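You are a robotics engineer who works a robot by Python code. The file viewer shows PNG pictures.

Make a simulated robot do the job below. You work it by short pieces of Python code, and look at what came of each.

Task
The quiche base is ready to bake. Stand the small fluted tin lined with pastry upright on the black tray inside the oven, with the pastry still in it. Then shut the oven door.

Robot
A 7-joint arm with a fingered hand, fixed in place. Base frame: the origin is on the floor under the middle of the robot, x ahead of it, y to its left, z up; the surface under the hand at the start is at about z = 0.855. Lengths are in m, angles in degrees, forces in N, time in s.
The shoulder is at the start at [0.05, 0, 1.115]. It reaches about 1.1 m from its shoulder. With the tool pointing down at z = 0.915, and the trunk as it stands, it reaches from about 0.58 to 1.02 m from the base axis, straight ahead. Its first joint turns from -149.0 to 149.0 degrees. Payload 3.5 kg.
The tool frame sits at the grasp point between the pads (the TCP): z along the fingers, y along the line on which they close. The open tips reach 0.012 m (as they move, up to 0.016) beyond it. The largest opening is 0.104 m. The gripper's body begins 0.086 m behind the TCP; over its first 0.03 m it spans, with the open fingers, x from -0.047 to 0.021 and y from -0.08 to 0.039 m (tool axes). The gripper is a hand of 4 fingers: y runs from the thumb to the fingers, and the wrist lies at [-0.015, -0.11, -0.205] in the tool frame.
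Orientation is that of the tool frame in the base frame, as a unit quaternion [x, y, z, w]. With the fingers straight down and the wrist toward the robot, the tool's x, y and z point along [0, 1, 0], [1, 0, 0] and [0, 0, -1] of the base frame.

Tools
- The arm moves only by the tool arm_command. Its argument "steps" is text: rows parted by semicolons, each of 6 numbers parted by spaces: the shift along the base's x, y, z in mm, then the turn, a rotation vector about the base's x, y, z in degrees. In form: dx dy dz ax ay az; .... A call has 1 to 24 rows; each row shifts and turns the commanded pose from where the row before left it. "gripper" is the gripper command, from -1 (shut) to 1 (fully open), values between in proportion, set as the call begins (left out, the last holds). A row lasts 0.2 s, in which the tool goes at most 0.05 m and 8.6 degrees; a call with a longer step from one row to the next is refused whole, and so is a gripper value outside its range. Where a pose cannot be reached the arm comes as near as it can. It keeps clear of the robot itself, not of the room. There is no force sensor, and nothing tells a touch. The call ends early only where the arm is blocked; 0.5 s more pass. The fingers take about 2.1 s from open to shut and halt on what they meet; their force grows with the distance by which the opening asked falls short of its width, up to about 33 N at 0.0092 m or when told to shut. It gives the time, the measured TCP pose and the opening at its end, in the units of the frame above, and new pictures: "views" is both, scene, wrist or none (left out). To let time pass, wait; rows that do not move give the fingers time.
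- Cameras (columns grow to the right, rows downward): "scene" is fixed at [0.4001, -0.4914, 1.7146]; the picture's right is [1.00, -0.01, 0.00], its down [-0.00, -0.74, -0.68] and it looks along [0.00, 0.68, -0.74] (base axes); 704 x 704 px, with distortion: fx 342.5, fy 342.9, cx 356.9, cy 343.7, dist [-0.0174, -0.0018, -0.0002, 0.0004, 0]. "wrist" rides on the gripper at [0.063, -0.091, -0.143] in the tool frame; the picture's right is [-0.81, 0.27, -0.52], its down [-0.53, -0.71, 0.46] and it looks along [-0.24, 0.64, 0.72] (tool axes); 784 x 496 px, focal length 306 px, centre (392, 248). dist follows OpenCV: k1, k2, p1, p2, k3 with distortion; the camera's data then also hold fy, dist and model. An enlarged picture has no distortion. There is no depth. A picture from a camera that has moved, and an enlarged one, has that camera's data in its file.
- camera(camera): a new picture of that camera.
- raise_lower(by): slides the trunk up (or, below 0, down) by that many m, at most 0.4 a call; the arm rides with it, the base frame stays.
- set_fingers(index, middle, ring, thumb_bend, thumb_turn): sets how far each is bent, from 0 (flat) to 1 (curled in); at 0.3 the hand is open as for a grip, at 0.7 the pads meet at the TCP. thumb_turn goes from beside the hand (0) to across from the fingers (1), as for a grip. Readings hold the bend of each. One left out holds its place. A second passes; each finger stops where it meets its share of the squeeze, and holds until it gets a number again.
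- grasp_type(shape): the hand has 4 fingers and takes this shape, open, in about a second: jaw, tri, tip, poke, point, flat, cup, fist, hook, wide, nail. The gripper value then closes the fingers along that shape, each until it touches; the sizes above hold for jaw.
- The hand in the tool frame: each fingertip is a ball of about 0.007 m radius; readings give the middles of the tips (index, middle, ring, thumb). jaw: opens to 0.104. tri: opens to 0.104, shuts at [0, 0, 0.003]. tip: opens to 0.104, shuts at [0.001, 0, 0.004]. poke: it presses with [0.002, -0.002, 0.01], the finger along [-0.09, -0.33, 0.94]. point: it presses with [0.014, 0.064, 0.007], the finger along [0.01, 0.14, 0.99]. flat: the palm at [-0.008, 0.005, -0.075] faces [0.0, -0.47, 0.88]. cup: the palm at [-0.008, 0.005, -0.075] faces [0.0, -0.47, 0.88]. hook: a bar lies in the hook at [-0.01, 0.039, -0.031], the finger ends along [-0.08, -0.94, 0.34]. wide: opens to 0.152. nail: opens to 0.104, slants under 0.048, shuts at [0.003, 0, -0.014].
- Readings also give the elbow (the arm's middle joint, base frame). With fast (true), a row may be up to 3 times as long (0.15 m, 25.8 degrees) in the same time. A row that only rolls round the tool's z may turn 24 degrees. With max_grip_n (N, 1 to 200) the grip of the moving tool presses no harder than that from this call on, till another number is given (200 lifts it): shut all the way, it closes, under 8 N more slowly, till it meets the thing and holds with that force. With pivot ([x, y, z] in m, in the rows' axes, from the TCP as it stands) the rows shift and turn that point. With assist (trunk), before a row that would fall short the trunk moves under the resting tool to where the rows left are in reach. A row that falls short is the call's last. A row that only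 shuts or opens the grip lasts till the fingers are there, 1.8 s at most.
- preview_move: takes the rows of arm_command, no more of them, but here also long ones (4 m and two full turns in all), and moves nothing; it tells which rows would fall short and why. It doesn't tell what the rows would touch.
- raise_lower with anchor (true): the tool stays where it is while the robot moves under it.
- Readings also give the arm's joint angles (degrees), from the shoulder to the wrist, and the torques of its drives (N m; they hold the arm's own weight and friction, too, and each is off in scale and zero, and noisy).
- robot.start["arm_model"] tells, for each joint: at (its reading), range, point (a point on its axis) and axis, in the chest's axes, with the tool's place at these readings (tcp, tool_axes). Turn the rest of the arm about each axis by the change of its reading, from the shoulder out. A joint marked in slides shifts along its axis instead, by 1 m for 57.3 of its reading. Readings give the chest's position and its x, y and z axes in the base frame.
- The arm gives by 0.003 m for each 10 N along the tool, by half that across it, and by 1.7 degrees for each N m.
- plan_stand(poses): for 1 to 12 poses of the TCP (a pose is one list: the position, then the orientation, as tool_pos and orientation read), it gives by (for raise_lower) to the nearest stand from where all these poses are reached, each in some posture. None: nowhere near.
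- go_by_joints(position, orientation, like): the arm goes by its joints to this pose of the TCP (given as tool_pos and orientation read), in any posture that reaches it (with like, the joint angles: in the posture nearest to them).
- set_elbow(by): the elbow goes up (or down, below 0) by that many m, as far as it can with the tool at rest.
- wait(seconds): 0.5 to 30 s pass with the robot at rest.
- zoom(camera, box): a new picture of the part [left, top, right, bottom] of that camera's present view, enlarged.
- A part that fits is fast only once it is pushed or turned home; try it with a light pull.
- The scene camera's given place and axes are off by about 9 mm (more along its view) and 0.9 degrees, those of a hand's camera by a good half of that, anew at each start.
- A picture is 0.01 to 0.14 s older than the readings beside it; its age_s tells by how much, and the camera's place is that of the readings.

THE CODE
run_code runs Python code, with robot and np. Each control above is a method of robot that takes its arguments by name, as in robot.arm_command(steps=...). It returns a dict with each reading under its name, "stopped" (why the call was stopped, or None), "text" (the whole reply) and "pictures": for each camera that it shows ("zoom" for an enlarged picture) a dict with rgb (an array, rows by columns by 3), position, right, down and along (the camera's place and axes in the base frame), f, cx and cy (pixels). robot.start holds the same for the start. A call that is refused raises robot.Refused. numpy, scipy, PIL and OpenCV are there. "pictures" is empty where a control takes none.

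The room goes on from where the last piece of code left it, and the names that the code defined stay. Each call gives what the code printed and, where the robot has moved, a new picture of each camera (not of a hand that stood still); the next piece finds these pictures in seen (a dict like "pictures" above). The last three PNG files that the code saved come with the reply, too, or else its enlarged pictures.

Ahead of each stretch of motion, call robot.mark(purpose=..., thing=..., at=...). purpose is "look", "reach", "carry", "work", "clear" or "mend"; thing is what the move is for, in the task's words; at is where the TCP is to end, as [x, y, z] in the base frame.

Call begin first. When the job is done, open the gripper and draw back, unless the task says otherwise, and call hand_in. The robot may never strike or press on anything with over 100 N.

Request:
begin()

```text
The code runs in /workdir/runs/start0.
time_s: 0.0
tool_pos: [0.6208, 0.2042, 1.3601]
orientation: [0.707, 0.708, 0.0, 0.0]
finger_gap: 0.1037
shape: jaw
bend: [0.3, 0.3, 0.3, 0.3, 0.97]
fingertips: [[0.0059, 0.0579, 0.0033], [-0.0114, 0.0592, 0.0042], [-0.0282, 0.0595, -0.0002], [-0.0002, -0.0589, 0.0022]]
joint angles: [-22.2, 132.3, 9.0, 6.6, -13.2, -97.2, 16.3]
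joint torques: [-0.6, 15.68, 21.73, 14.75, -0.01, 0.58, 0.15]
elbow: [0.4418, 0.1577, 1.4965]
trunk travel left (down, up): [-0.6, 0.11]
chest position: [-0.0007, 0.0012, 1.1143]
chest axes: [[1.0, 0.0004, 0.0004], [-0.0004, 1.0, -0.0007], [-0.0004, 0.0007, 1.0]]
at 0 s; pictures: scene, wrist
```

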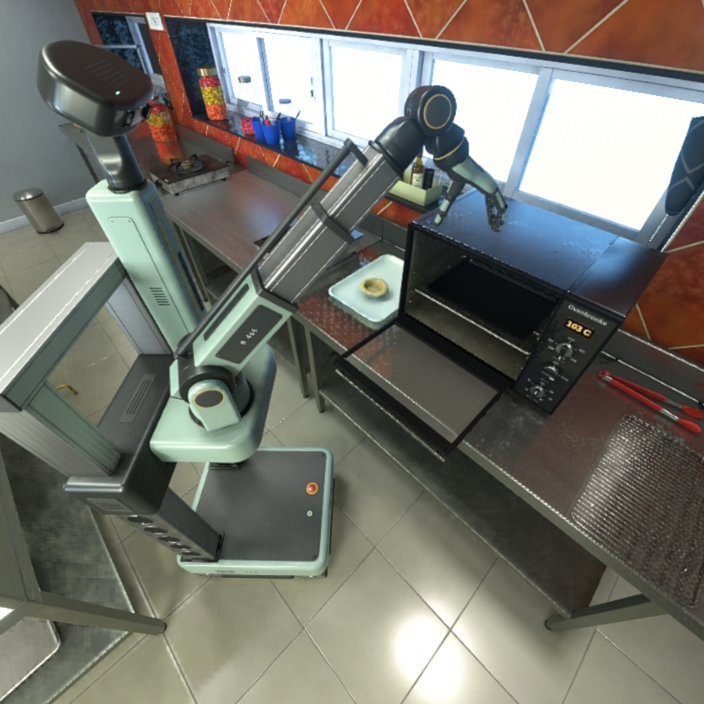

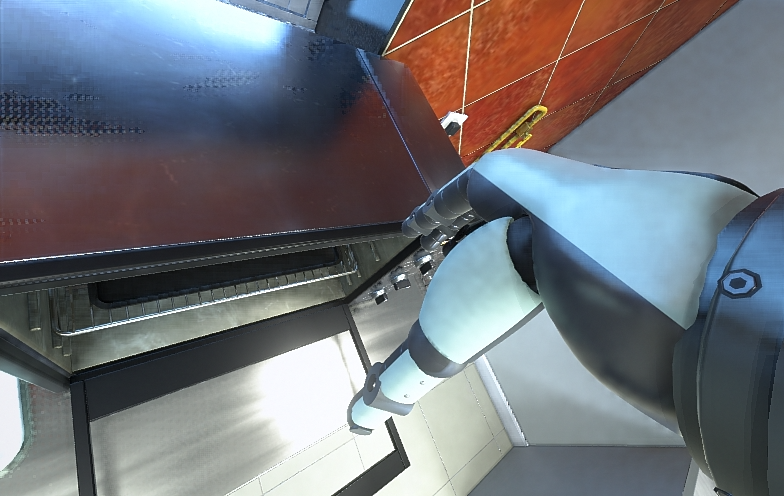

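```python
import json
print({k:v for k,v in robot.start.items() if k not in('pictures','text')})
for c,p in robot.start['pictures'].items():
    print(c,{k:v for k,v in p.items() if k!='rgb'})
from PIL import Image
z1=robot.zoom(camera='scene',box=[320,235,440,355])
z2=robot.zoom(camera='scene',box=[320,170,680,530])
z3=robot.zoom(camera='scene',box=[390,210,570,390])
for z in (z1,z2,z3): print({k:v for k,v in z['pictures']['zoom'].items() if k!='rgb'}, z['pictures']['zoom']['rgb'].shape)
```

```text
{'stopped': None, 'time_s': 0.0, 'tool_pos': [0.6208, 0.2042, 1.3601], 'orientation': [0.707, 0.708, 0.0, 0.0], 'finger_gap': 0.1037, 'shape': 'jaw', 'bend': [0.3, 0.3, 0.3, 0.3, 0.97], 'fingertips': [[0.0059, 0.0579, 0.0033], [-0.0114, 0.0592, 0.0042], [-0.0282, 0.0595, -0.0002], [-0.0002, -0.0589, 0.0022]], 'joint angles': [-22.2, 132.3, 9.0, 6.6, -13.2, -97.2, 16.3], 'joint torques': [-0.6, 15.68, 21.73, 14.75, -0.01, 0.58, 0.15], 'elbow': [0.4418, 0.1577, 1.4965], 'trunk travel left (down, up)': [-0.6, 0.11], 'chest position': [-0.0007, 0.0012, 1.1143], 'chest axes': [[1.0, 0.0004, 0.0004], [-0.0004, 1.0, -0.0007], [-0.0004, 0.0007, 1.0]], 'arm_model': {'at': [-22.15, 132.26, 9.0, 6.56, -13.2, -97.15, 16.32], 'range': [[-147.0, 147.0], [38.0, 138.0], [0.0, 14.0], [0.0, 14.0], [-164.0, 164.0], [-115.0, 115.0], [-172.0, 172.0]], 'point': [[0.0504, -0.0007, -0.1294], [0.0505, -0.0008, 0.0006], [0.3503, 0.121, 0.2946], [0.4425, 0.1585, 0.3849], [0.4425, 0.1585, 0.3849], [0.511, 0.1863, 0.4522], [0.5501, 0.1864, 0.4002]], 'axis': [[-0.0004, 0.0007, -1.0], [0.3771, -0.9262, -0.0008], [0.6858, 0.2786, 0.6724], [0.6858, 0.2786, 0.6724], [0.6858, 0.2786, 0.6724], [0.2249, -0.9597, 0.1683], [0.6014, 0.0009, -0.7989]], 'slides': [False, False, True, True, False, False, False], 'tcp':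 [0.6214, 0.2015, 0.2469], 'tool_axes': [[-0.0005, 1.0, 0.0008], [1.0, 0.0005, -0.0005], [-0.0005, 0.0008, -1.0]]}}
scene {'position': array([ 0.4001, -0.4914,  1.7146]), 'right': array([ 1.    , -0.0065,  0.    ]), 'down': array([-0.0048, -0.7369, -0.676 ]), 'along': array([ 0.0044,  0.676 , -0.7369]), 'f': 342.5, 'cx': 356.9, 'cy': 343.7, 'fy': 342.9, 'dist': array([-0.0174, -0.0018, -0.0002,  0.0004,  0.    ]), 'model': 'radial', 'age_s': 0.12}
wrist {'position': array([0.5303, 0.2654, 1.5053]), 'right': array([ 0.2764, -0.8092,  0.5184]), 'down': array([-0.7125, -0.5345, -0.4545]), 'along': array([ 0.6449, -0.2437, -0.7244]), 'f': 306.0, 'cx': 392.0, 'cy': 248.0, 'age_s': 0.037}
{'position': array([ 0.4001, -0.4914,  1.7146]), 'right': array([ 1.    , -0.0065,  0.    ]), 'down': array([-0.0048, -0.7369, -0.676 ]), 'along': array([ 0.0044,  0.676 , -0.7369]), 'f': 2005.6, 'cx': 216.3, 'cy': 637.6, 'age_s': 0.12} (704, 704, 3)
{'position': array([ 0.4001, -0.4914,  1.7146]), 'right': array([ 1.    , -0.0065,  0.    ]), 'down': array([-0.0048, -0.7369, -0.676 ]), 'along': array([ 0.0044,  0.676 , -0.7369]), 'f': 655.1, 'cx': 71.1, 'cy': 339.2, 'age_s': 0.12} (704, 704, 3)
{'position': array([ 0.4001, -0.4914,  1.7146]), 'right': array([ 1.    , -0.0065,  0.    ]), 'down': array([-0.0048, -0.7369, -0.676 ]), 'along': array([ 0.0044,  0.676 , -0.7369]), 'f': 1325.6, 'cx': -128.3, 'cy': 522.6, 'age_s': 0.12} (704, 704, 3)
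at 0 s; pictures: 002_zoom.png, 003_zoom.png, 004_zoom.png
```

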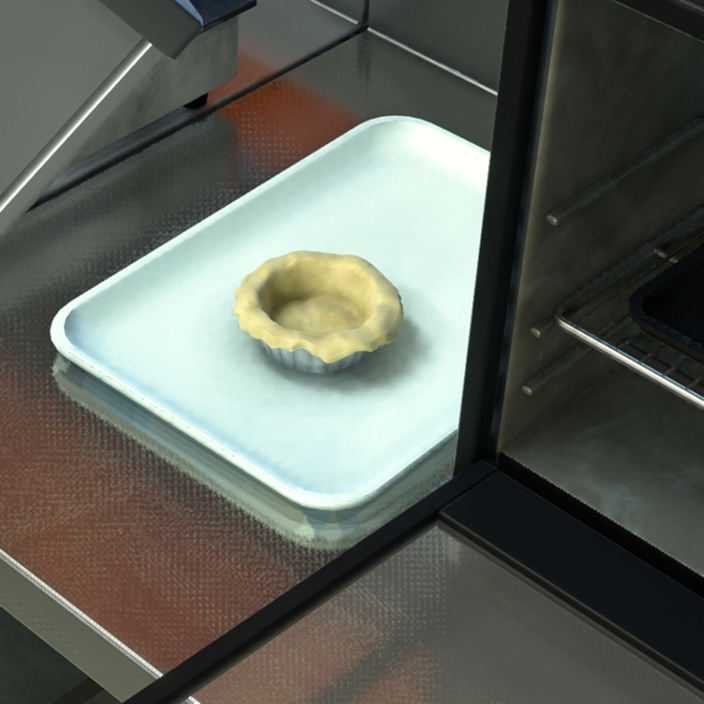

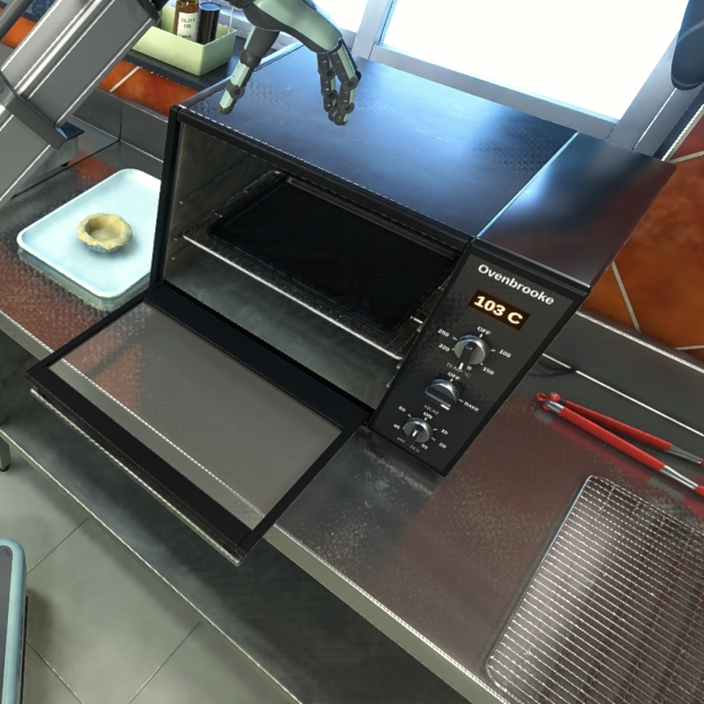

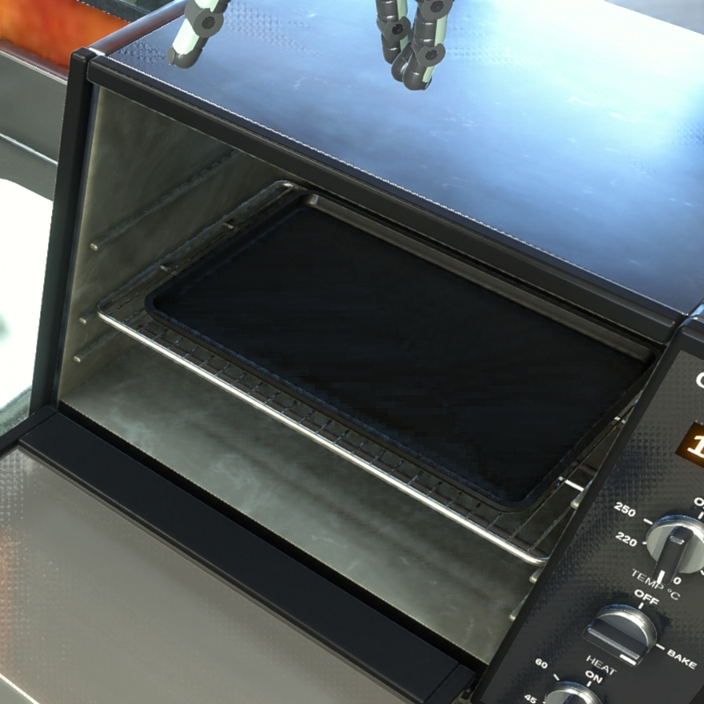

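```python
import cv2
from scipy.spatial.transform import Rotation as Rot
S0=robot.start['pictures']['scene']; W0=robot.start['pictures']['wrist']
Z1,Z2,Z3=[z['pictures']['zoom'] for z in (z1,z2,z3)]
def ray(p,u,v):
    if 'dist' in p and p.get('dist') is not None:
        K=np.array([[p['f'],0,p['cx']],[0,p.get('fy',p['f']),p['cy']],[0,0,1]])
        x,y=cv2.undistortPoints(np.array([[[u,v]]],float),K,np.array(p['dist'],float))[0,0]
    else:
        x=(u-p['cx'])/p['f']; y=(v-p['cy'])/p['f']
    d=np.array(p['right'])*x+np.array(p['down'])*y+np.array(p['along'])
    return np.array(p['position']),d/np.linalg.norm(d)
def onz(p,u,v,z):
    o,d=ray(p,u,v); return o+d*(z-o[2])/d[2]
def proj(p,X):
    X=np.atleast_2d(X)-p['position']
    c=np.stack([X@p['right'],X@p['down'],X@p['along']],1)
    x=c[:,0]/c[:,2];y=c[:,1]/c[:,2]
    if 'dist' in p and p.get('dist') is not None:
        k1,k2,p1,p2,k3=p['dist'];r2=x*x+y*y;s=1+k1*r2+k2*r2**2+k3*r2**3
        x,y=x*s+2*p1*x*y+p2*(r2+2*x*x),y*s+p1*(r2+2*y*y)+2*p2*x*y
    return np.stack([x*p['f']+p['cx'],y*p.get('fy',p['f'])+p['cy']],1)
def tri(*obs):
    A=np.zeros((3,3));b=np.zeros(3);R=[]
    for p,u,v in obs:
        o,d=ray(p,u,v);M=np.eye(3)-np.outer(d,d);A+=M;b+=M@o;R.append((o,M))
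    X=np.linalg.solve(A,b)
    return X.round(4),[round(float(np.linalg.norm(M@(X-o))),4) for o,M in R]
def save(p,name,g=0.6,scale=1):
    im=(255*(p['rgb']/255.)**g).astype(np.uint8)
    im=Image.fromarray(im)
    if scale!=1: im=im.resize((int(im.width*scale),int(im.height*scale)),Image.LANCZOS)
    im.save(name)
Z4=robot.zoom(camera='scene',box=[325,310,485,470])['pictures']['zoom']
WZ1=robot.zoom(camera='wrist',box=[0,220,220,440])['pictures']['zoom']
WZ2=robot.zoom(camera='wrist',box=[240,200,500,496])['pictures']['zoom']
save(Z4,'a.png');save(WZ1,'b.png');save(WZ2,'c.png')
print(WZ1['rgb'].shape,WZ2['rgb'].shape)
```

```text
(496, 784, 3) (496, 784, 3)
at 0 s; pictures: a.png, b.png, c.png
```

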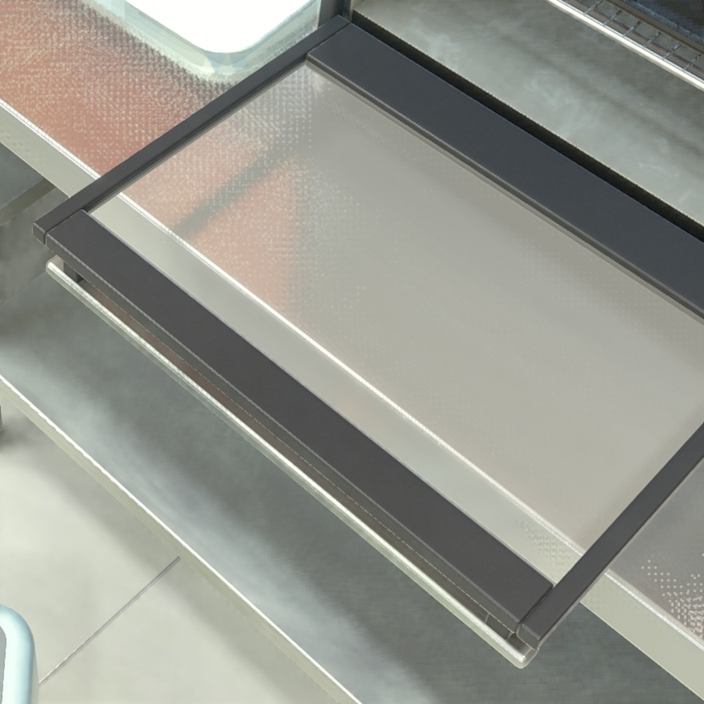

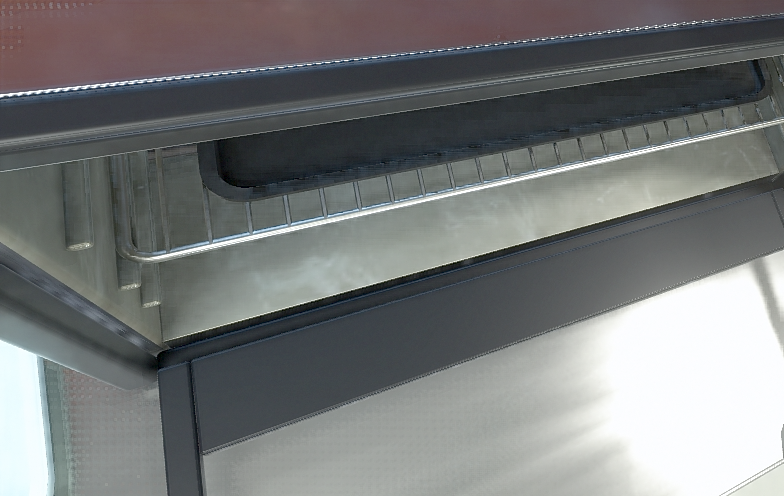

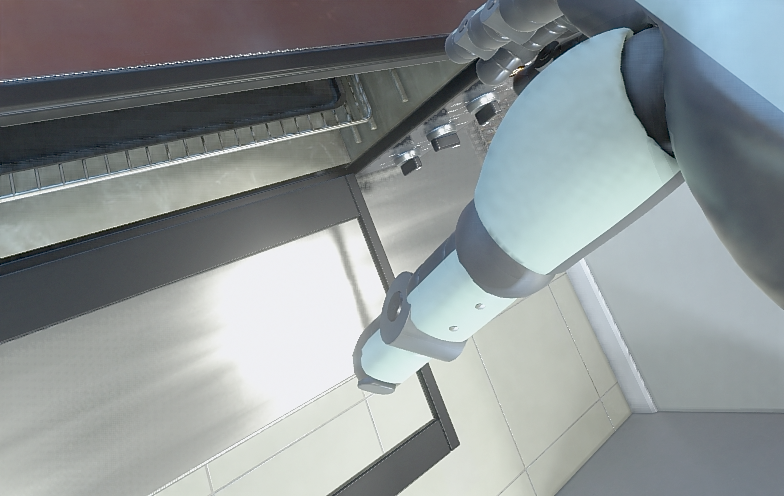

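```python
pts={
'glass_hingeL':((Z4,306,62),(WZ1,203,453)),
'glass_frontR':((Z4,553,586),(WZ2,437,419)),
'door_frontR':((Z4,535,638),(WZ2,458,446)),
'door_hingeL':((Z4,340,15),(WZ1,160,368)),
'rackFL':((Z3,100,313),(WZ1,128,253)),
'rackFR':((Z3,541,560),(WZ2,370,120)),
'trayFL':((Z3,148,305),(WZ1,214,190)),
'trayFR':((Z3,520,508),(WZ2,340,103)),
'rail1':((Z3,94,246),(WZ1,80,246)),
'rail2':((Z3,84,320),(WZ1,129,288)),
'rail3':((Z3,77,359),(WZ1,151,304)),
'topseamFront':((Z2,475,238),(W0,431,193)),
'topseamBack':((Z2,577,131),(W0,357,50)),
'topRback':((Z2,676,165),(W0,404,63)),
'floorFL':((Z3,58,402),(WZ1,163,341)),
}
for k,o in pts.items(): print(k,*tri(*o))
print('tcp in scene',proj(S0,[[0.6208,0.2042,1.3601]]))
R0=Rot.from_quat(robot.start['orientation'])
for t in robot.start['fingertips']:
    X=np.array(robot.start['tool_pos'])+R0.apply(t); print(X, proj(Z3,X),proj(WZ2,X))
```

```text
glass_hingeL [0.5277 0.3689 0.8803] [0.0104, 0.0104]
glass_frontR [ 0.6381 -0.0942  0.9066] [0.0025, 0.0025]
door_frontR [ 0.6214 -0.1269  0.9101] [0.002, 0.002]
door_hingeL [0.5582 0.4189 0.8848] [0.0113, 0.0113]
rackFL [0.5985 0.452  0.9651] [0.0128, 0.0128]
rackFR [0.8923 0.1417 0.979 ] [0.0027, 0.0027]
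trayFL [0.6395 0.4417 0.9805] [0.0109, 0.0109]
trayFR [0.8874 0.1861 0.9864] [0.0044, 0.0044]
rail1 [0.5835 0.44   1.0462] [0.0109, 0.0109]
rail2 [0.5829 0.4371 0.9694] [0.0118, 0.0118]
rail3 [0.5827 0.4373 0.9239] [0.011, 0.011]
topseamFront [0.909  0.1429 1.2173] [0.0146, 0.0146]
topseamBack [1.1473 0.3766 1.2189] [0.0048, 0.0048]
topRback [1.2451 0.2954 1.2156] [0.0069, 0.0069]
floorFL [0.5703 0.4309 0.8771] [0.0103, 0.0103]
tcp in scene [[457.65138435 215.87302423]]
[0.6786916  0.21018183 1.3568    ] [[363.14560174  26.79866083]] [[449.51792773  59.76770087]]
[0.68001605 0.19288369 1.3559    ] [[373.2023934   43.59438609]] [[481.01772941  80.37598698]]
[0.6803398  0.17608413 1.3603    ] [[384.26638789  51.26493428]] [[517.36930588  95.85330481]]
[0.56190034 0.20391675 1.3579    ] [[155.90378407  31.05285774]] [[364.24189258 359.37080496]]
at 0 s; pictures: none, as the robot has not moved
```

```python
ZH=robot.zoom(camera='scene',box=[410,130,530,250])['pictures']['zoom']
ZB=robot.zoom(camera='scene',box=[140,310,300,470])['pictures']['zoom']
ZA=robot.zoom(camera='scene',box=[380,70,500,190])['pictures']['zoom']
save(ZH,'a.png',0.8);save(ZB,'b.png',0.8);save(ZA,'c.png',0.7)
for t in robot.start['fingertips']:
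    X=np.array(robot.start['tool_pos'])+R0.apply(t); print(X, proj(ZH,X))
am=robot.start['arm_model']; ch=np.array(robot.start['chest position'])
for p in am['point']: print(ch+p, proj(ZB,ch+p),proj(ZA,ch+p))
```

```text
[0.6786916  0.21018183 1.3568    ] [[425.98494501 505.63270828]]
[0.68001605 0.19288369 1.3559    ] [[440.95178161 530.62863977]]
[0.6803398  0.17608413 1.3603    ] [[457.41756942 542.04419308]]
[0.56190034 0.20391675 1.3579    ] [[117.56109326 511.96393917]]
[4.970e-02 5.000e-04 9.849e-01] [[346.18239976 375.44977653]] [[-923.41707207 1880.39682367]]
[4.9800e-02 4.0000e-04 1.1149e+00] [[271.40243447 234.82989282]] [[-1021.79082397  1695.41003612]]
[0.3496 0.1222 1.4089] [[ 824.14712679 -420.19676023]] [[-294.6499512   833.71627623]]
[0.4418 0.1597 1.4992] [[1043.47290631 -679.85298412]] [[ -6.124813   492.13605685]]
[0.4418 0.1597 1.4992] [[1043.47290631 -679.85298412]] [[ -6.124813   492.13605685]]
[0.5103 0.1875 1.5665] [[1226.88464402 -897.49583518]] [[235.15506339 205.82482696]]
[0.5494 0.1876 1.5145] [[1304.96795674 -745.695266  ]] [[337.87440009 405.51991205]]
at 0 s; pictures: a.png, b.png, c.png
```

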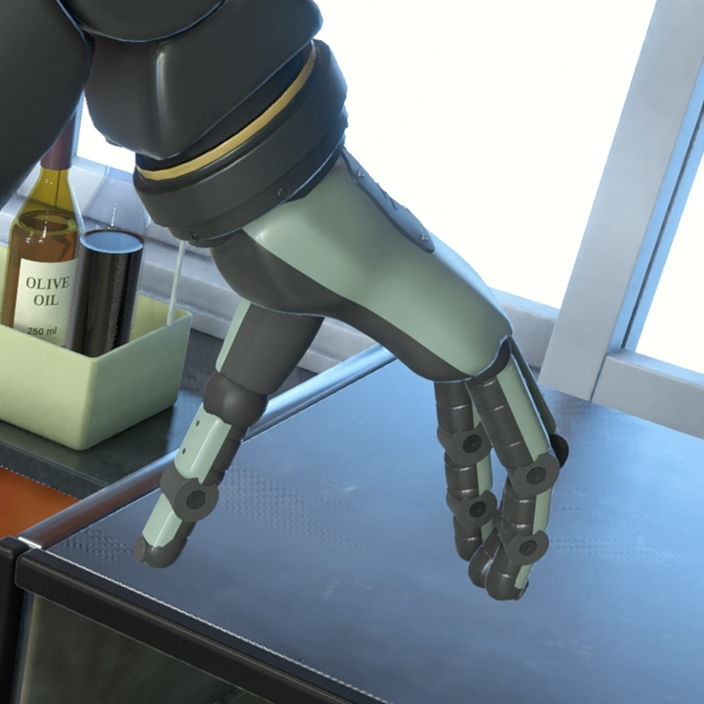

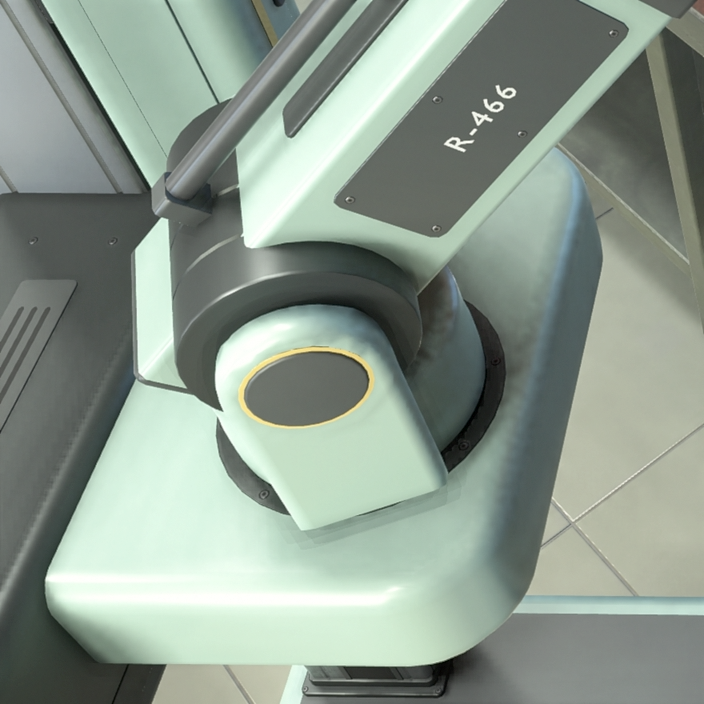

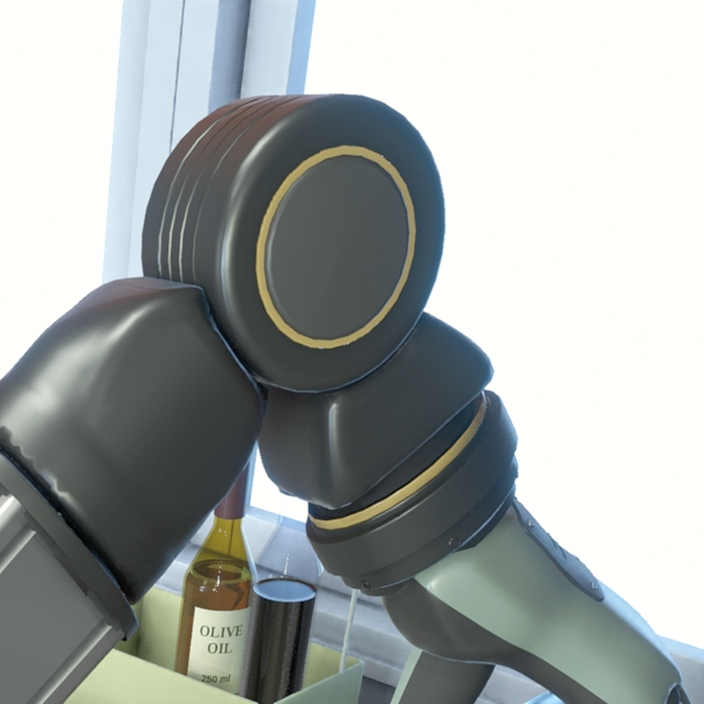

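```python
from scipy.optimize import least_squares
def corr(p,dp,dr,Rt=None):
    q=dict(p)
    if Rt is not None: dp=Rt.apply(dp); dr=Rt.apply(dr)
    R=Rot.from_rotvec(dr)
    q['position']=np.array(p['position'])+dp
    for k in('right','down','along'): q[k]=R.apply(p[k])
    return q
for p in (W0,WZ1,WZ2): p['Rt']=R0
for p in (S0,Z1,Z2,Z3,Z4,ZH,ZB,ZA): p['Rt']=None
# named params
P0=dict(ox=0.57,oy=0.43,th=-45.,zf=0.885,zdoor=0.9,ztop=1.21,zrack=0.975,ztray=0.985,
 gl_a0=0.0,gl_a1=0.42,gl_b0=-0.06,gl_b1=-0.27,d_a0=-0.01,d_a1=0.43,d_b1=-0.3,d_b0=-0.01,
 rk_a0=0.01,rk_a1=0.42,rk_b=0.03,tr_a0=0.04,tr_a1=0.39,tr_b=0.05,rail_a=0.0,rail_b=0.02,zr1=1.05,zr2=0.97,zr3=0.93,
 seam_a=0.44,top_b0=0.0,top_b1=0.34,top_a1=0.56,top_a0=-0.02,tilt=0.,tr_b1=0.28,zbot=0.87)
def O(P,a,b,z):
    t=np.radians(P['th']); return np.array([P['ox']+a*np.cos(t)-b*np.sin(t),P['oy']+a*np.sin(t)+b*np.cos(t),z])
def D(P,a,b): return O(P,a,b,P['zdoor']-b*P['tilt'])
OBS=[
(lambda P:D(P,P['gl_a0'],P['gl_b0']),[(Z4,306,62),(WZ1,203,453)]),
(lambda P:D(P,P['gl_a1'],P['gl_b1']),[(Z4,553,586),(WZ2,437,419)]),
(lambda P:D(P,P['gl_a0'],P['gl_b1']),[(Z4,85,210)]),
(lambda P:D(P,P['gl_a1'],P['gl_b0']),[(WZ2,360,217)]),
(lambda P:D(P,P['d_a1'],P['d_b1']),[(Z4,537,640),(WZ2,458,446)]),
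(lambda P:D(P,P['d_a0'],P['d_b1']),[(Z4,33,224)]),
(lambda P:D(P,P['d_a0'],P['d_b0']),[(Z4,340,15),(WZ1,160,368)]),
(lambda P:D(P,P['d_a1'],P['d_b0']),[(WZ2,356,175)]),
(lambda P:O(P,P['rk_a0'],P['rk_b'],P['zrack']),[(Z3,100,313),(WZ1,128,253)]),
(lambda P:O(P,P['rk_a1'],P['rk_b'],P['zrack']),[(Z3,541,560),(WZ2,370,120)]),
(lambda P:O(P,P['tr_a0'],P['tr_b'],P['ztray']),[(Z3,148,305),(WZ1,214,190)]),
(lambda P:O(P,P['tr_a1'],P['tr_b'],P['ztray']),[(Z3,520,508),(WZ2,340,103)]),
(lambda P:O(P,P['tr_a0'],P['tr_b1'],P['ztray']),[(Z3,308,193)]),
(lambda P:O(P,P['rail_a'],P['rail_b'],P['zr1']),[(Z3,94,246),(WZ1,80,246)]),
(lambda P:O(P,P['rail_a'],P['rail_b'],P['zr2']),[(Z3,84,320),(WZ1,129,288)]),
(lambda P:O(P,P['rail_a'],P['rail_b'],P['zr3']),[(Z3,77,359),(WZ1,151,304)]),
(lambda P:O(P,P['seam_a'],P['top_b0'],P['ztop']),[(Z2,475,238)]),
(lambda P:O(P,P['seam_a'],P['top_b1'],P['ztop']),[(Z2,577,131),(W0,357,50)]),
(lambda P:O(P,P['top_a1'],P['top_b1'],P['ztop']),[(Z2,676,165),(W0,404,63)]),
(lambda P:O(P,P['top_a1'],P['top_b0'],P['ztop']),[(Z2,590,290)]),
(lambda P:O(P,P['top_a1'],P['top_b0'],P['zbot']),[(Z2,445,476)]),
(lambda P:O(P,P['top_a0'],P['top_b0'],P['ztop']),[(Z3,80,50)]),
(lambda P:O(P,0,0,P['zf']),[(Z3,58,402),(WZ1,163,341)]),
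]
tipsW=[np.array(robot.start['tool_pos'])+R0.apply(t) for t in robot.start['fingertips']]
for X,uv in zip(tipsW,[(471,543),(488,569),(505,582),(160,549)]):
    OBS.append((lambda P,X=X:X,[(ZH,*uv)]))
def cam(p,c):
    return corr(p,c[0:3],c[3:6]) if p['Rt'] is None else corr(p,c[6:9],c[9:12],p['Rt'])
def fit(P0,OBS,extra=None,verbose=True):
    keys=list(P0)
    def res(x,show=False):
        c=x[:12];P=dict(zip(keys,x[12:]));r=[]
        r+=list(c[0:3]/0.007)+list(c[3:6]/np.radians(0.7))+list(c[6:9]/0.004)+list(c[9:12]/np.radians(0.4))
        for f,ob in OBS:
            for o in ob:
                p,u,v=o[:3]; s=o[3] if len(o)>3 else 1
                e=(proj(cam(p,c),f(P))[0]-[u,v])/p['f']/(0.002*s)
                r+=list(e)
                if show: print((u,v),(e*0.002*s*p['f']).round(1),end='; ')
        r+=[(P[k]-P0[k])/(10 if k=='th' else 0.1) for k in keys]
        if extra: r+=extra(P,c)
        return np.array(r)
    s=least_squares(res,np.r_[np.zeros(12),[P0[k] for k in keys]],loss='soft_l1',f_scale=2)
    if verbose: res(s.x,True);print()
    cov=np.linalg.inv(s.jac.T@s.jac);sd=np.sqrt(np.diag(cov))
    P=dict(zip(keys,s.x[12:]));c=s.x[:12]
    if verbose:
        print('scene',c[:3].round(4),np.degrees(c[3:6]).round(2),'wrist',c[6:9].round(4),np.degrees(c[9:12]).round(2))
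        print({k:(round(float(P[k]),4),round(float(e),4)) for k,e in zip(keys,sd[12:])})
    return P,c
P,C=fit(P0,OBS)
```

```text
(306, 62) [ 2.3 -5.8]; (203, 453) [ 0.  -0.1]; (553, 586) [ 3.1 -0.7]; (437, 419) [-0.7  0.6]; (85, 210) [-0.7  0.3]; (360, 217) [0.8 0.5]; (537, 640) [3.6 1.1]; (458, 446) [0.1 0.2]; (33, 224) [0.5 0.3]; (340, 15) [-0.6  1.7]; (160, 368) [-0.1  0.1]; (356, 175) [-1.1 -0. ]; (100, 313) [-4.4 -3.4]; (128, 253) [0.7 1.1]; (541, 560) [1.2 0.9]; (370, 120) [-0.8 -1.9]; (148, 305) [-2.6  0.8]; (214, 190) [ 0.1 -0.2]; (520, 508) [-3.9  1. ]; (340, 103) [ 0.5 -0.9]; (308, 193) [0.  0.1]; (94, 246) [-1.1 -0.7]; (80, 246) [-0.4  0.8]; (84, 320) [-1.6  0.4]; (129, 288) [ 0.6 -1.2]; (77, 359) [-0.1  0. ]; (151, 304) [ 0.  -0.1]; (475, 238) [0.8 1. ]; (577, 131) [2.5 1.4]; (357, 50) [-1.5 -1.2]; (676, 165) [ 0.8 -0. ]; (404, 63) [1.7 2.6]; (590, 290) [-2.5 -1.7]; (445, 476) [-0.5 -0.4]; (80, 50) [0. 0.]; (58, 402) [1.9 0.3]; (163, 341) [-0.1  0.2]; (471, 543) [0.6 1.5]; (488, 569) [-1.3  0.5]; (505, 582) [-1.6 -1.1]; (160, 549) [ 1.2 -0.2]; 
scene [-0.002   0.0014 -0.0022] [0.97 0.16 1.08] wrist [-0.     -0.0028  0.003 ] [0.   0.06 0.25]
{'ox': (0.5562, 0.0027), 'oy': (0.4237, 0.0066), 'th': (-45.1076, 0.3369), 'zf': (0.9107, 0.008), 'zdoor': (0.9137, 0.0069), 'ztop': (1.2383, 0.0039), 'zrack': (1.0036, 0.0059), 'ztray': (1.0149, 0.0058), 'gl_a0': (0.0129, 0.0011), 'gl_a1': (0.4073, 0.0043), 'gl_b0': (-0.0697, 0.0018), 'gl_b1': (-0.306, 0.0034), 'd_a0': (-0.0015, 0.0011), 'd_a1': (0.421, 0.0044), 'd_b1': (-0.3405, 0.0037), 'd_b0': (-0.0157, 0.0017), 'rk_a0': (0.005, 0.0012), 'rk_a1': (0.4147, 0.0046), 'rk_b': (0.0275, 0.0019), 'tr_a0': (0.0399, 0.0014), 'tr_a1': (0.3791, 0.0043), 'tr_b': (0.0497, 0.0019), 'rail_a': (0.0039, 0.0012), 'rail_b': (0.0116,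 0.0017), 'zr1': (1.0773, 0.0057), 'zr2': (1.0, 0.0062), 'zr3': (0.957, 0.0065), 'seam_a': (0.4261, 0.0046), 'top_b0': (0.0047, 0.0056), 'top_b1': (0.3534, 0.0048), 'top_a1': (0.5457, 0.0056), 'top_a0': (-0.0273, 0.004), 'tilt': (0.0312, 0.0088), 'tr_b1': (0.299, 0.0056), 'zbot': (0.8642, 0.0093)}
at 0 s; pictures: none, as the robot has not moved
```

```python
ZT=robot.zoom(camera='scene',box=[352,268,396,312])['pictures']['zoom'];ZT['Rt']=None
save(ZT,'a.png',1.3)
print({k:v for k,v in ZT.items() if k!='rgb'})
cZ1=cam(Z1,C)
def toO(X,P=None):
    P=P or globals()['P']
    t=np.radians(P['th']);d=np.array(X[:2])-[P['ox'],P['oy']]
    return np.array([d@[np.cos(t),np.sin(t)],d@[-np.sin(t),np.cos(t)],X[2]])
for z in(0.885,0.895,0.905):
    print(z,[onz(cZ1,*uv,z).round(4) for uv in[(234,303),(404,308),(315,252),(322,358),(319,304)]])
for uv in [(52,335),(320,508),(395,117)]:
    X=onz(cZ1,*uv,0.875);print(X.round(3),toO(X).round(3))
print(toO(onz(cZ1,319,304,0.895)))
ZD=robot.zoom(camera='scene',box=[400,400,490,490])['pictures']['zoom'];ZD['Rt']=None
save(ZD,'b.png',0.7)
ZE=robot.zoom(camera='scene',box=[320,330,400,410])['pictures']['zoom'];ZE['Rt']=None
save(ZE,'c.png',0.7)
```

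```text
{'position': array([ 0.4001, -0.4914,  1.7146]), 'right': array([ 1.    , -0.0065,  0.    ]), 'down': array([-0.0048, -0.7369, -0.676 ]), 'along': array([ 0.0044,  0.676 , -0.7369]), 'f': 5054.0, 'cx': 99.7, 'cy': 1143.6, 'age_s': 0.12, 'Rt': None}
0.885 [array([0.3942, 0.607 , 0.885 ]), array([0.5087, 0.6024, 0.885 ]), array([0.4501, 0.6656, 0.885 ]), array([0.4522, 0.5484, 0.885 ]), array([0.4516, 0.6064, 0.885 ])]
0.895 [array([0.3942, 0.5937, 0.895 ]), array([0.5074, 0.5892, 0.895 ]), array([0.4495, 0.6516, 0.895 ]), array([0.4515, 0.5359, 0.895 ]), array([0.4509, 0.5931, 0.895 ])]
0.905 [array([0.3943, 0.5805, 0.905 ]), array([0.506, 0.576, 0.905]), array([0.4489, 0.6376, 0.905 ]), array([0.4509, 0.5233, 0.905 ]), array([0.4503, 0.5799, 0.905 ])]
[0.272 0.584 0.875] [-0.314 -0.088  0.875]
[0.448 0.415 0.875] [-0.07  -0.083  0.875]
[0.516 0.854 0.875] [-0.333  0.275  0.875]
[-0.19430149  0.04499436  0.895     ]
at 0 s; pictures: a.png, b.png, c.png
```

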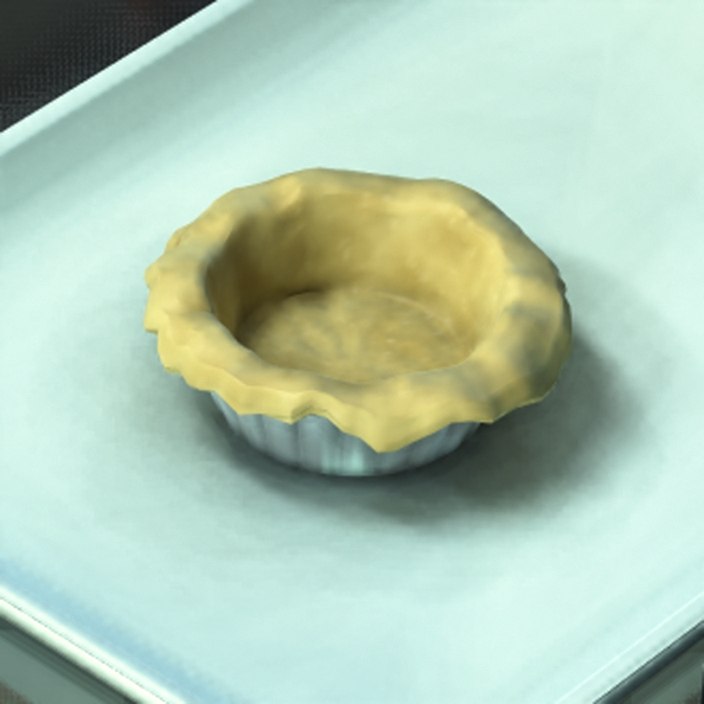

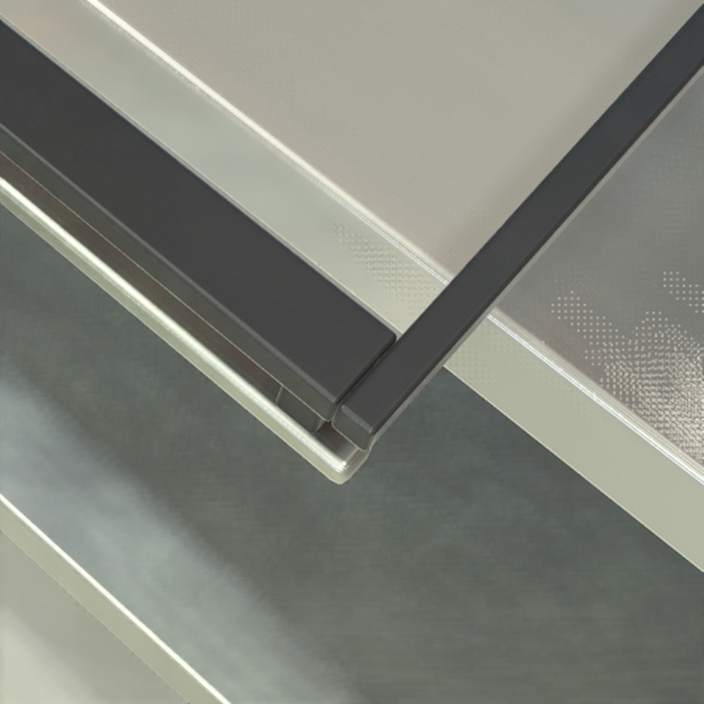

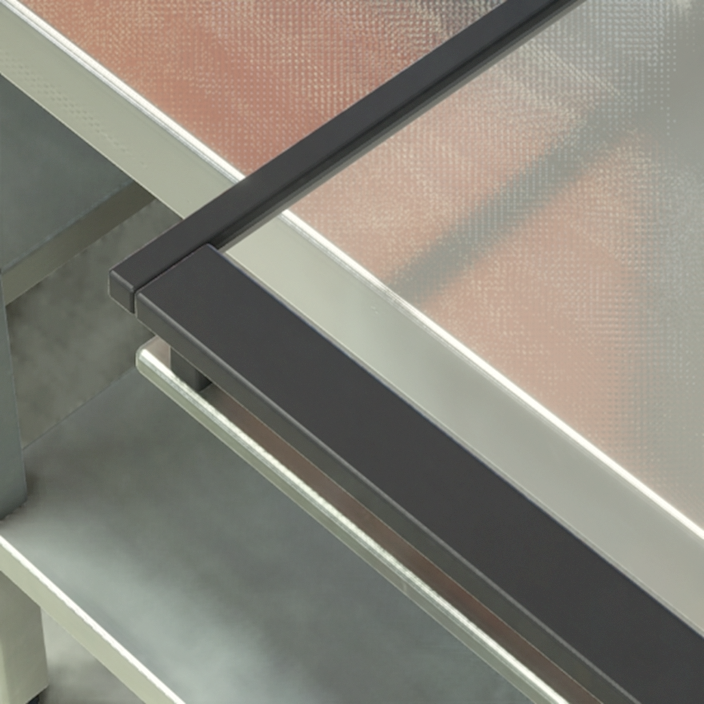

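```python
T0=np.array(robot.start['tool_pos'])
def ontoolx(p,u,v,x,T=T0,R=R0):
    o,d=ray(cam(p,C),u,v);o=R.inv().apply(o-T);d=R.inv().apply(d)
    return (o+d*(x-o[0])/d[0]).round(4)
for n,uv,x in [('thumb tip',(160,549),0),('thumb IP disc',(196,499),-0.008),('thumb MP',(235,398),0),('thumb base',(285,310),0),
 ('ring tip',(505,582),-0.028),('ring DIP',(528,546),-0.036),('ring PIP',(535,474),-0.036),('ring MCP',(485,365),-0.028),
 ('idx DIP',(478,508),-0.002),('idx PIP',(471,443),-0.002),
 ('flange L',(140,205),-0.015),('flange R',(345,100),-0.015),('palm low',(235,290),-0.03),('back',(460,255),-0.015),('knuckle',(510,330),-0.02)]:
    print(n,ontoolx(ZH,*uv,x))
for n,uv,x in [('wrist disc',(336,247),-0.06),('top',(340,95),-0.04),('right',(444,220),-0.05),('blk',(492,370),-0.015),('blk2',(262,450),-0.03)]:
    print(n,ontoolx(ZA,*uv,x))
print(tri((cam(ZH,C),190,495),(cam(WZ2,C),425,330)))
WZ3=robot.zoom(camera='wrist',box=[330,140,620,450])['pictures']['zoom'];WZ3['Rt']=R0
save(WZ3,'a.png',0.7)
ZR=robot.zoom(camera='scene',box=[160,70,480,390])['pictures']['zoom'];ZR['Rt']=None
save(ZR,'b.png',0.8)
```

```text
thumb tip [ 0.     -0.0593  0.0024]
thumb IP disc [-0.008  -0.0514 -0.0208]
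thumb MP [ 0.     -0.0424 -0.0538]
thumb base [-0.     -0.0313 -0.0838]
ring tip [-0.028   0.0603  0.0003]
ring DIP [-0.036   0.0609 -0.0175]
ring PIP [-0.036   0.0554 -0.0435]
ring MCP [-0.028   0.0309 -0.077 ]
idx DIP [-0.002   0.0531 -0.0148]
idx PIP [-0.002   0.0438 -0.0389]
flange L [-0.015  -0.0889 -0.1222]
flange R [-0.015  -0.0304 -0.1526]
palm low [-0.03   -0.0571 -0.1016]
back [-0.015   0.0176 -0.107 ]
knuckle [-0.02    0.039  -0.0852]
wrist disc [-0.06   -0.104  -0.2159]
top [-0.04   -0.105  -0.2462]
right [-0.05   -0.0736 -0.22  ]
blk [-0.015  -0.0428 -0.1746]
blk2 [-0.03   -0.1121 -0.157 ]
(array([0.5668, 0.2008, 1.3798]), [0.0014, 0.0014])
at 0 s; pictures: a.png, b.png
```

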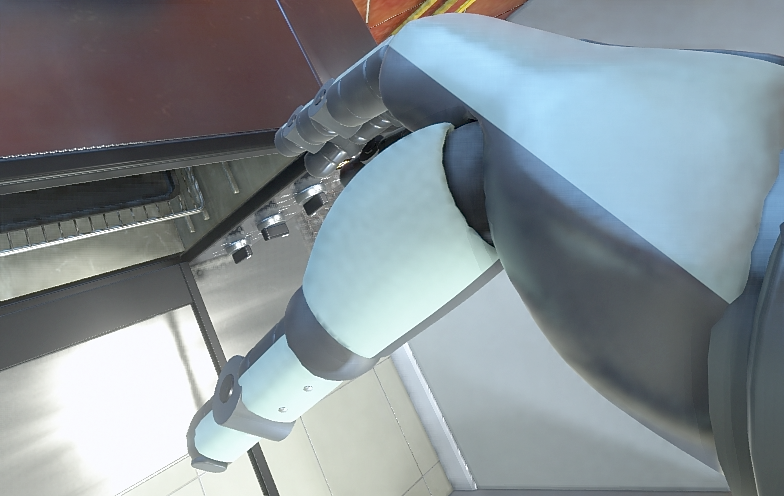

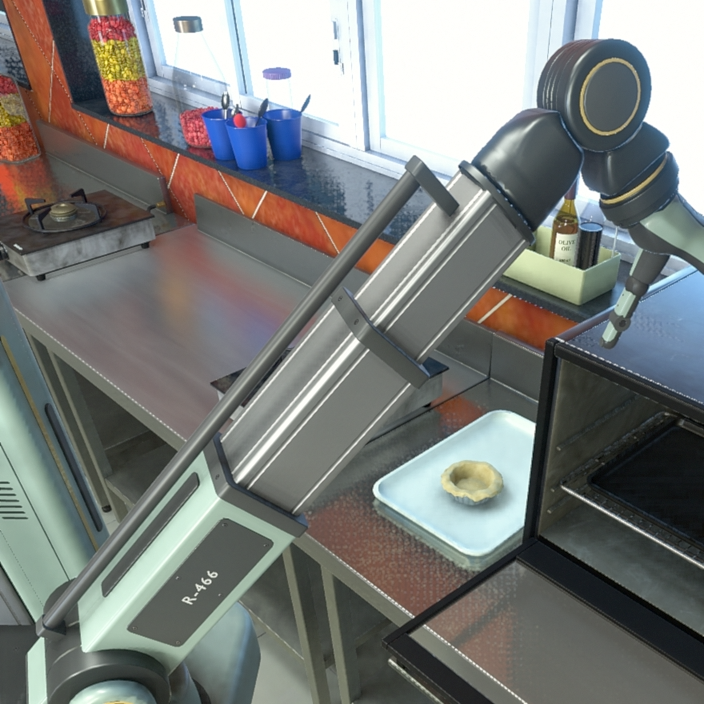

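```python
AM=robot.start['arm_model'];CH=np.array(robot.start['chest position'])
q0=np.array(AM['at']);PT=np.array(AM['point']);AX=np.array(AM['axis']);RNG=np.array(AM['range'])
Rm0=np.array(AM['tool_axes']).T
def fk(q,ch=None):
    ch=CH if ch is None else ch
    R=np.eye(3);t=np.zeros(3);pts=[]
    for i in range(7):
        pts.append(R@PT[i]+t+ch)
        d=q[i]-q0[i]
        if AM['slides'][i]: t=t+R@AX[i]*d/57.3
        else:
            Ri=Rot.from_rotvec(AX[i]/np.linalg.norm(AX[i])*np.radians(d)).as_matrix()
            t=t+R@(PT[i]-Ri@PT[i]);R=R@Ri
    return R@np.array(AM['tcp'])+t+ch,Rot.from_matrix(R@Rm0),pts
def ik(T,R,qi,ch=None):
    def r(q):
        t,Rr,_=fk(q,ch);return np.r_[(t-T)*100,(Rr*R.inv()).as_rotvec()*30,(q[2]-q[3])*0.01,(q-qi)*1e-4]
    s=least_squares(r,qi);return s.x
def ori(head,tilt,roll=0):
    # head: heading about z (deg), tilt: tool z from straight down toward the heading
    Rb=Rot.from_matrix(np.array([[0,1,0],[1,0,0],[0,0,-1]]).T)
    return Rot.from_euler('z',head,degrees=True)*Rot.from_euler('y',-tilt,degrees=True)*Rb*Rot.from_euler('z',roll,degrees=True)
# hand spheres in the tool frame (centre, radius)
BODY=[([-0.015,-0.11,-0.205],0.06),([-0.015,-0.075,-0.16],0.05),([-0.015,-0.05,-0.125],0.04),([-0.012,-0.01,-0.1],0.035),([-0.012,0.025,-0.08],0.03),([0.063,-0.091,-0.143],0.03),([0,-0.03,-0.08],0.018)]
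def boxd(X,lo,hi):
    X=toO(X);d=np.maximum(np.maximum(np.array(lo)-X,X-np.array(hi)),0);return np.linalg.norm(d)
def obst():
    return {'left':([-0.03,0,0.855],[0.0,0.36,1.24]),'right':([0.42,-0.03,0.855],[0.55,0.36,1.24]),'top':([-0.03,0,1.21],[0.55,0.36,1.24]),
 'rack':([0,0.025,0.99],[0.42,0.33,1.003]),'trayrim':([0.04,0.047,1.0],[0.38,0.06,1.018]),'back':([0,0.33,0.86],[0.42,0.36,1.24]),'door':([-0.005,-0.345,0.895],[0.425,0,0.927]),'handle':([0,-0.345,0.86],[0.42,-0.30,0.9]),'counter':([-1.5,-0.26,0.8],[1.5,0.45,0.86])}
def clear(T,R,tips,q=None,skip=(),extra=()):
    S=[(T+R.apply(c),r,'body%d'%i) for i,(c,r) in enumerate(BODY)]+[(T+R.apply(c),0.009,'tip%d'%i) for i,c in enumerate(tips)]+[(T+R.apply(c),r,'x') for c,r in extra]
    w=T+R.apply(BODY[0][0]);sh=CH+PT[1]
    S+=[(sh+(w-sh)*s,0.07,'boom') for s in np.linspace(0.3,0.85,8)]
    return min((round(boxd(X,*b)-r,3),n,k) for X,r,n in S for k,b in obst().items() if k not in skip)
def rows_from(poses,T,R):
    out=[]
    for T2,R2 in poses:
        out.append(np.r_[(T2-T)*1000,np.degrees((R2*R.inv()).as_rotvec())]);T,R=T2,R2
    return out
def fmt(rows): return '; '.join(' '.join('%.2f'%v for v in r) for r in rows)
from scipy.interpolate import CubicSpline,PchipInterpolator
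def path(keys,vmax=0.042,wmax=7.5,ease=True,n=None):
    # keys: rows of x y z head tilt roll; smooth path, even pace with eased ends
    K=np.array(keys,float)
    d=[max(np.linalg.norm(K[i+1,:3]-K[i,:3])/vmax,np.degrees((ori(*K[i+1,3:])*ori(*K[i,3:]).inv()).magnitude())/wmax) for i in range(len(K)-1)]
    s=np.r_[0,np.cumsum(d)];f=PchipInterpolator(s,K) if len(K)>2 else (lambda u:K[0]+np.outer(np.atleast_1d(u)/s[-1],K[1]-K[0]))
    u=np.linspace(0,s[-1],300);Q=f(u);Rs=[ori(*k[3:]) for k in Q]
    c=np.r_[0,np.cumsum([max(np.linalg.norm(Q[i+1,:3]-Q[i,:3])/vmax,np.degrees((Rs[i+1]*Rs[i].inv()).magnitude())/wmax) for i in range(299)])]
    if n is None: n=int(np.ceil(c[-1]+(1.9 if ease else 0)))
    w=np.ones(n)
    if ease and n>=5: w[[0,-1]]=0.35;w[[1,-2]]=0.7
    elif ease and n>=3: w[[0,-1]]=0.6
    cs=np.cumsum(w)/w.sum()*c[-1]
    Q=f(np.interp(cs,c,u))
    return [(k[:3],ori(*k[3:])) for k in Q]
def check(poses,q,tips,**kw):
    for T,R in poses:
        q=ik(T,R,q);print(toO(T).round(3),q.round(0),round(q[2]+q[3],1),clear(T,R,tips,**kw))
    return q
tin=np.array([0.451,0.593,0.86]);HEAD=72;TILT=35
hd=np.array([np.cos(np.radians(HEAD)),np.sin(np.radians(HEAD)),0])
Tg=tin-hd*0.035+[0,0,0.018]
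Tpre=Tg-hd*0.05+[0,0,0.06]
print(Tg,Tpre)
keys=[[*T0,0,0,0],[0.52,0.31,1.27,32,14,0],[0.435,0.45,1.06,62,29,0],[*Tpre,HEAD,TILT,0]]
ps=path(keys);print(len(ps))
qq=check(ps,q0,robot.start['fingertips'])
print(robot.preview_move(steps=fmt(rows_from(ps,T0,R0)))['text'])
```

```text
[0.44018441 0.55971302 0.878     ] [0.42473356 0.5121602  0.938     ]
17
[ 0.191 -0.11   1.356] [-23. 132.   7.   7. -13. -96.  15.] 14.9 (np.float64(0.121), 'tip0', 'top')
[ 0.171 -0.11   1.347] [-24. 132.   7.   7. -11. -94.  13.] 13.7 (np.float64(0.114), 'tip0', 'top')
[ 0.142 -0.111  1.331] [-26. 132.   6.   6.  -9. -90.   9.] 12.0 (np.float64(0.102), 'tip0', 'top')
[ 0.112 -0.11   1.313] [-28. 132.   5.   5.  -6. -86.   6.] 10.2 (np.float64(0.087), 'tip0', 'top')
[ 0.082 -0.109  1.292] [-30. 131.   4.   4.  -3. -82.   3.] 8.5 (np.float64(0.071), 'tip0', 'top')
[ 0.051 -0.105  1.267] [-32. 129.   3.   3.   1. -77.  -1.] 6.8 (np.float64(0.052), 'tip0', 'top')
[ 0.023 -0.101  1.239] [-34. 126.   3.   3.   4. -72.  -4.] 5.2 (np.float64(0.038), 'tip0', 'top')
[-0.004 -0.097  1.21 ] [-36. 123.   2.   2.   7. -67.  -7.] 3.8 (np.float64(0.031), 'tip1', 'top')
[-0.029 -0.093  1.179] [-37. 119.   1.   1.  11. -61. -11.] 2.6 (np.float64(0.027), 'tip1', 'left')
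[-0.052 -0.088  1.147] [-39. 114.   1.   1.  15. -55. -15.] 1.7 (np.float64(0.021), 'tip2', 'left')
[-0.074 -0.081  1.114] [-40. 109.   1.   1.  19. -49. -21.] 1.0 (np.float64(0.026), 'tip2', 'left')
[-0.093 -0.073  1.081] [-41. 103.   0.   0.  26. -43. -28.] 0.8 (np.float64(0.043), 'tip2', 'left')
[-0.111 -0.063  1.046] [-42.  98.   0.   0.  34. -37. -37.] 0.9 (np.float64(0.062), 'tip2', 'left')
[-0.127 -0.053  1.011] [-42.  92.   1.   1.  44. -33. -49.] 1.3 (np.float64(0.073), 'body4', 'left')
[-0.142 -0.042  0.976] [-43.  86.   1.   1.  56. -30. -62.] 2.0 (np.float64(0.073), 'tip3', 'counter')
[-0.151 -0.035  0.951] [-43.  83.   1.   1.  65. -29. -71.] 2.7 (np.float64(0.046), 'tip3', 'counter')
[-0.155 -0.031  0.938] [-44.  81.   2.   2.  69. -29. -76.] 3.1 (np.float64(0.033), 'tip3', 'counter')
every row is in reach
fingertips at the last pose, as now bent (base frame): [[0.434, 0.559, 0.97], [0.451, 0.555, 0.97], [0.466, 0.548, 0.973], [0.41, 0.466, 0.904]]
at 0 s; pictures: scene, wrist
```

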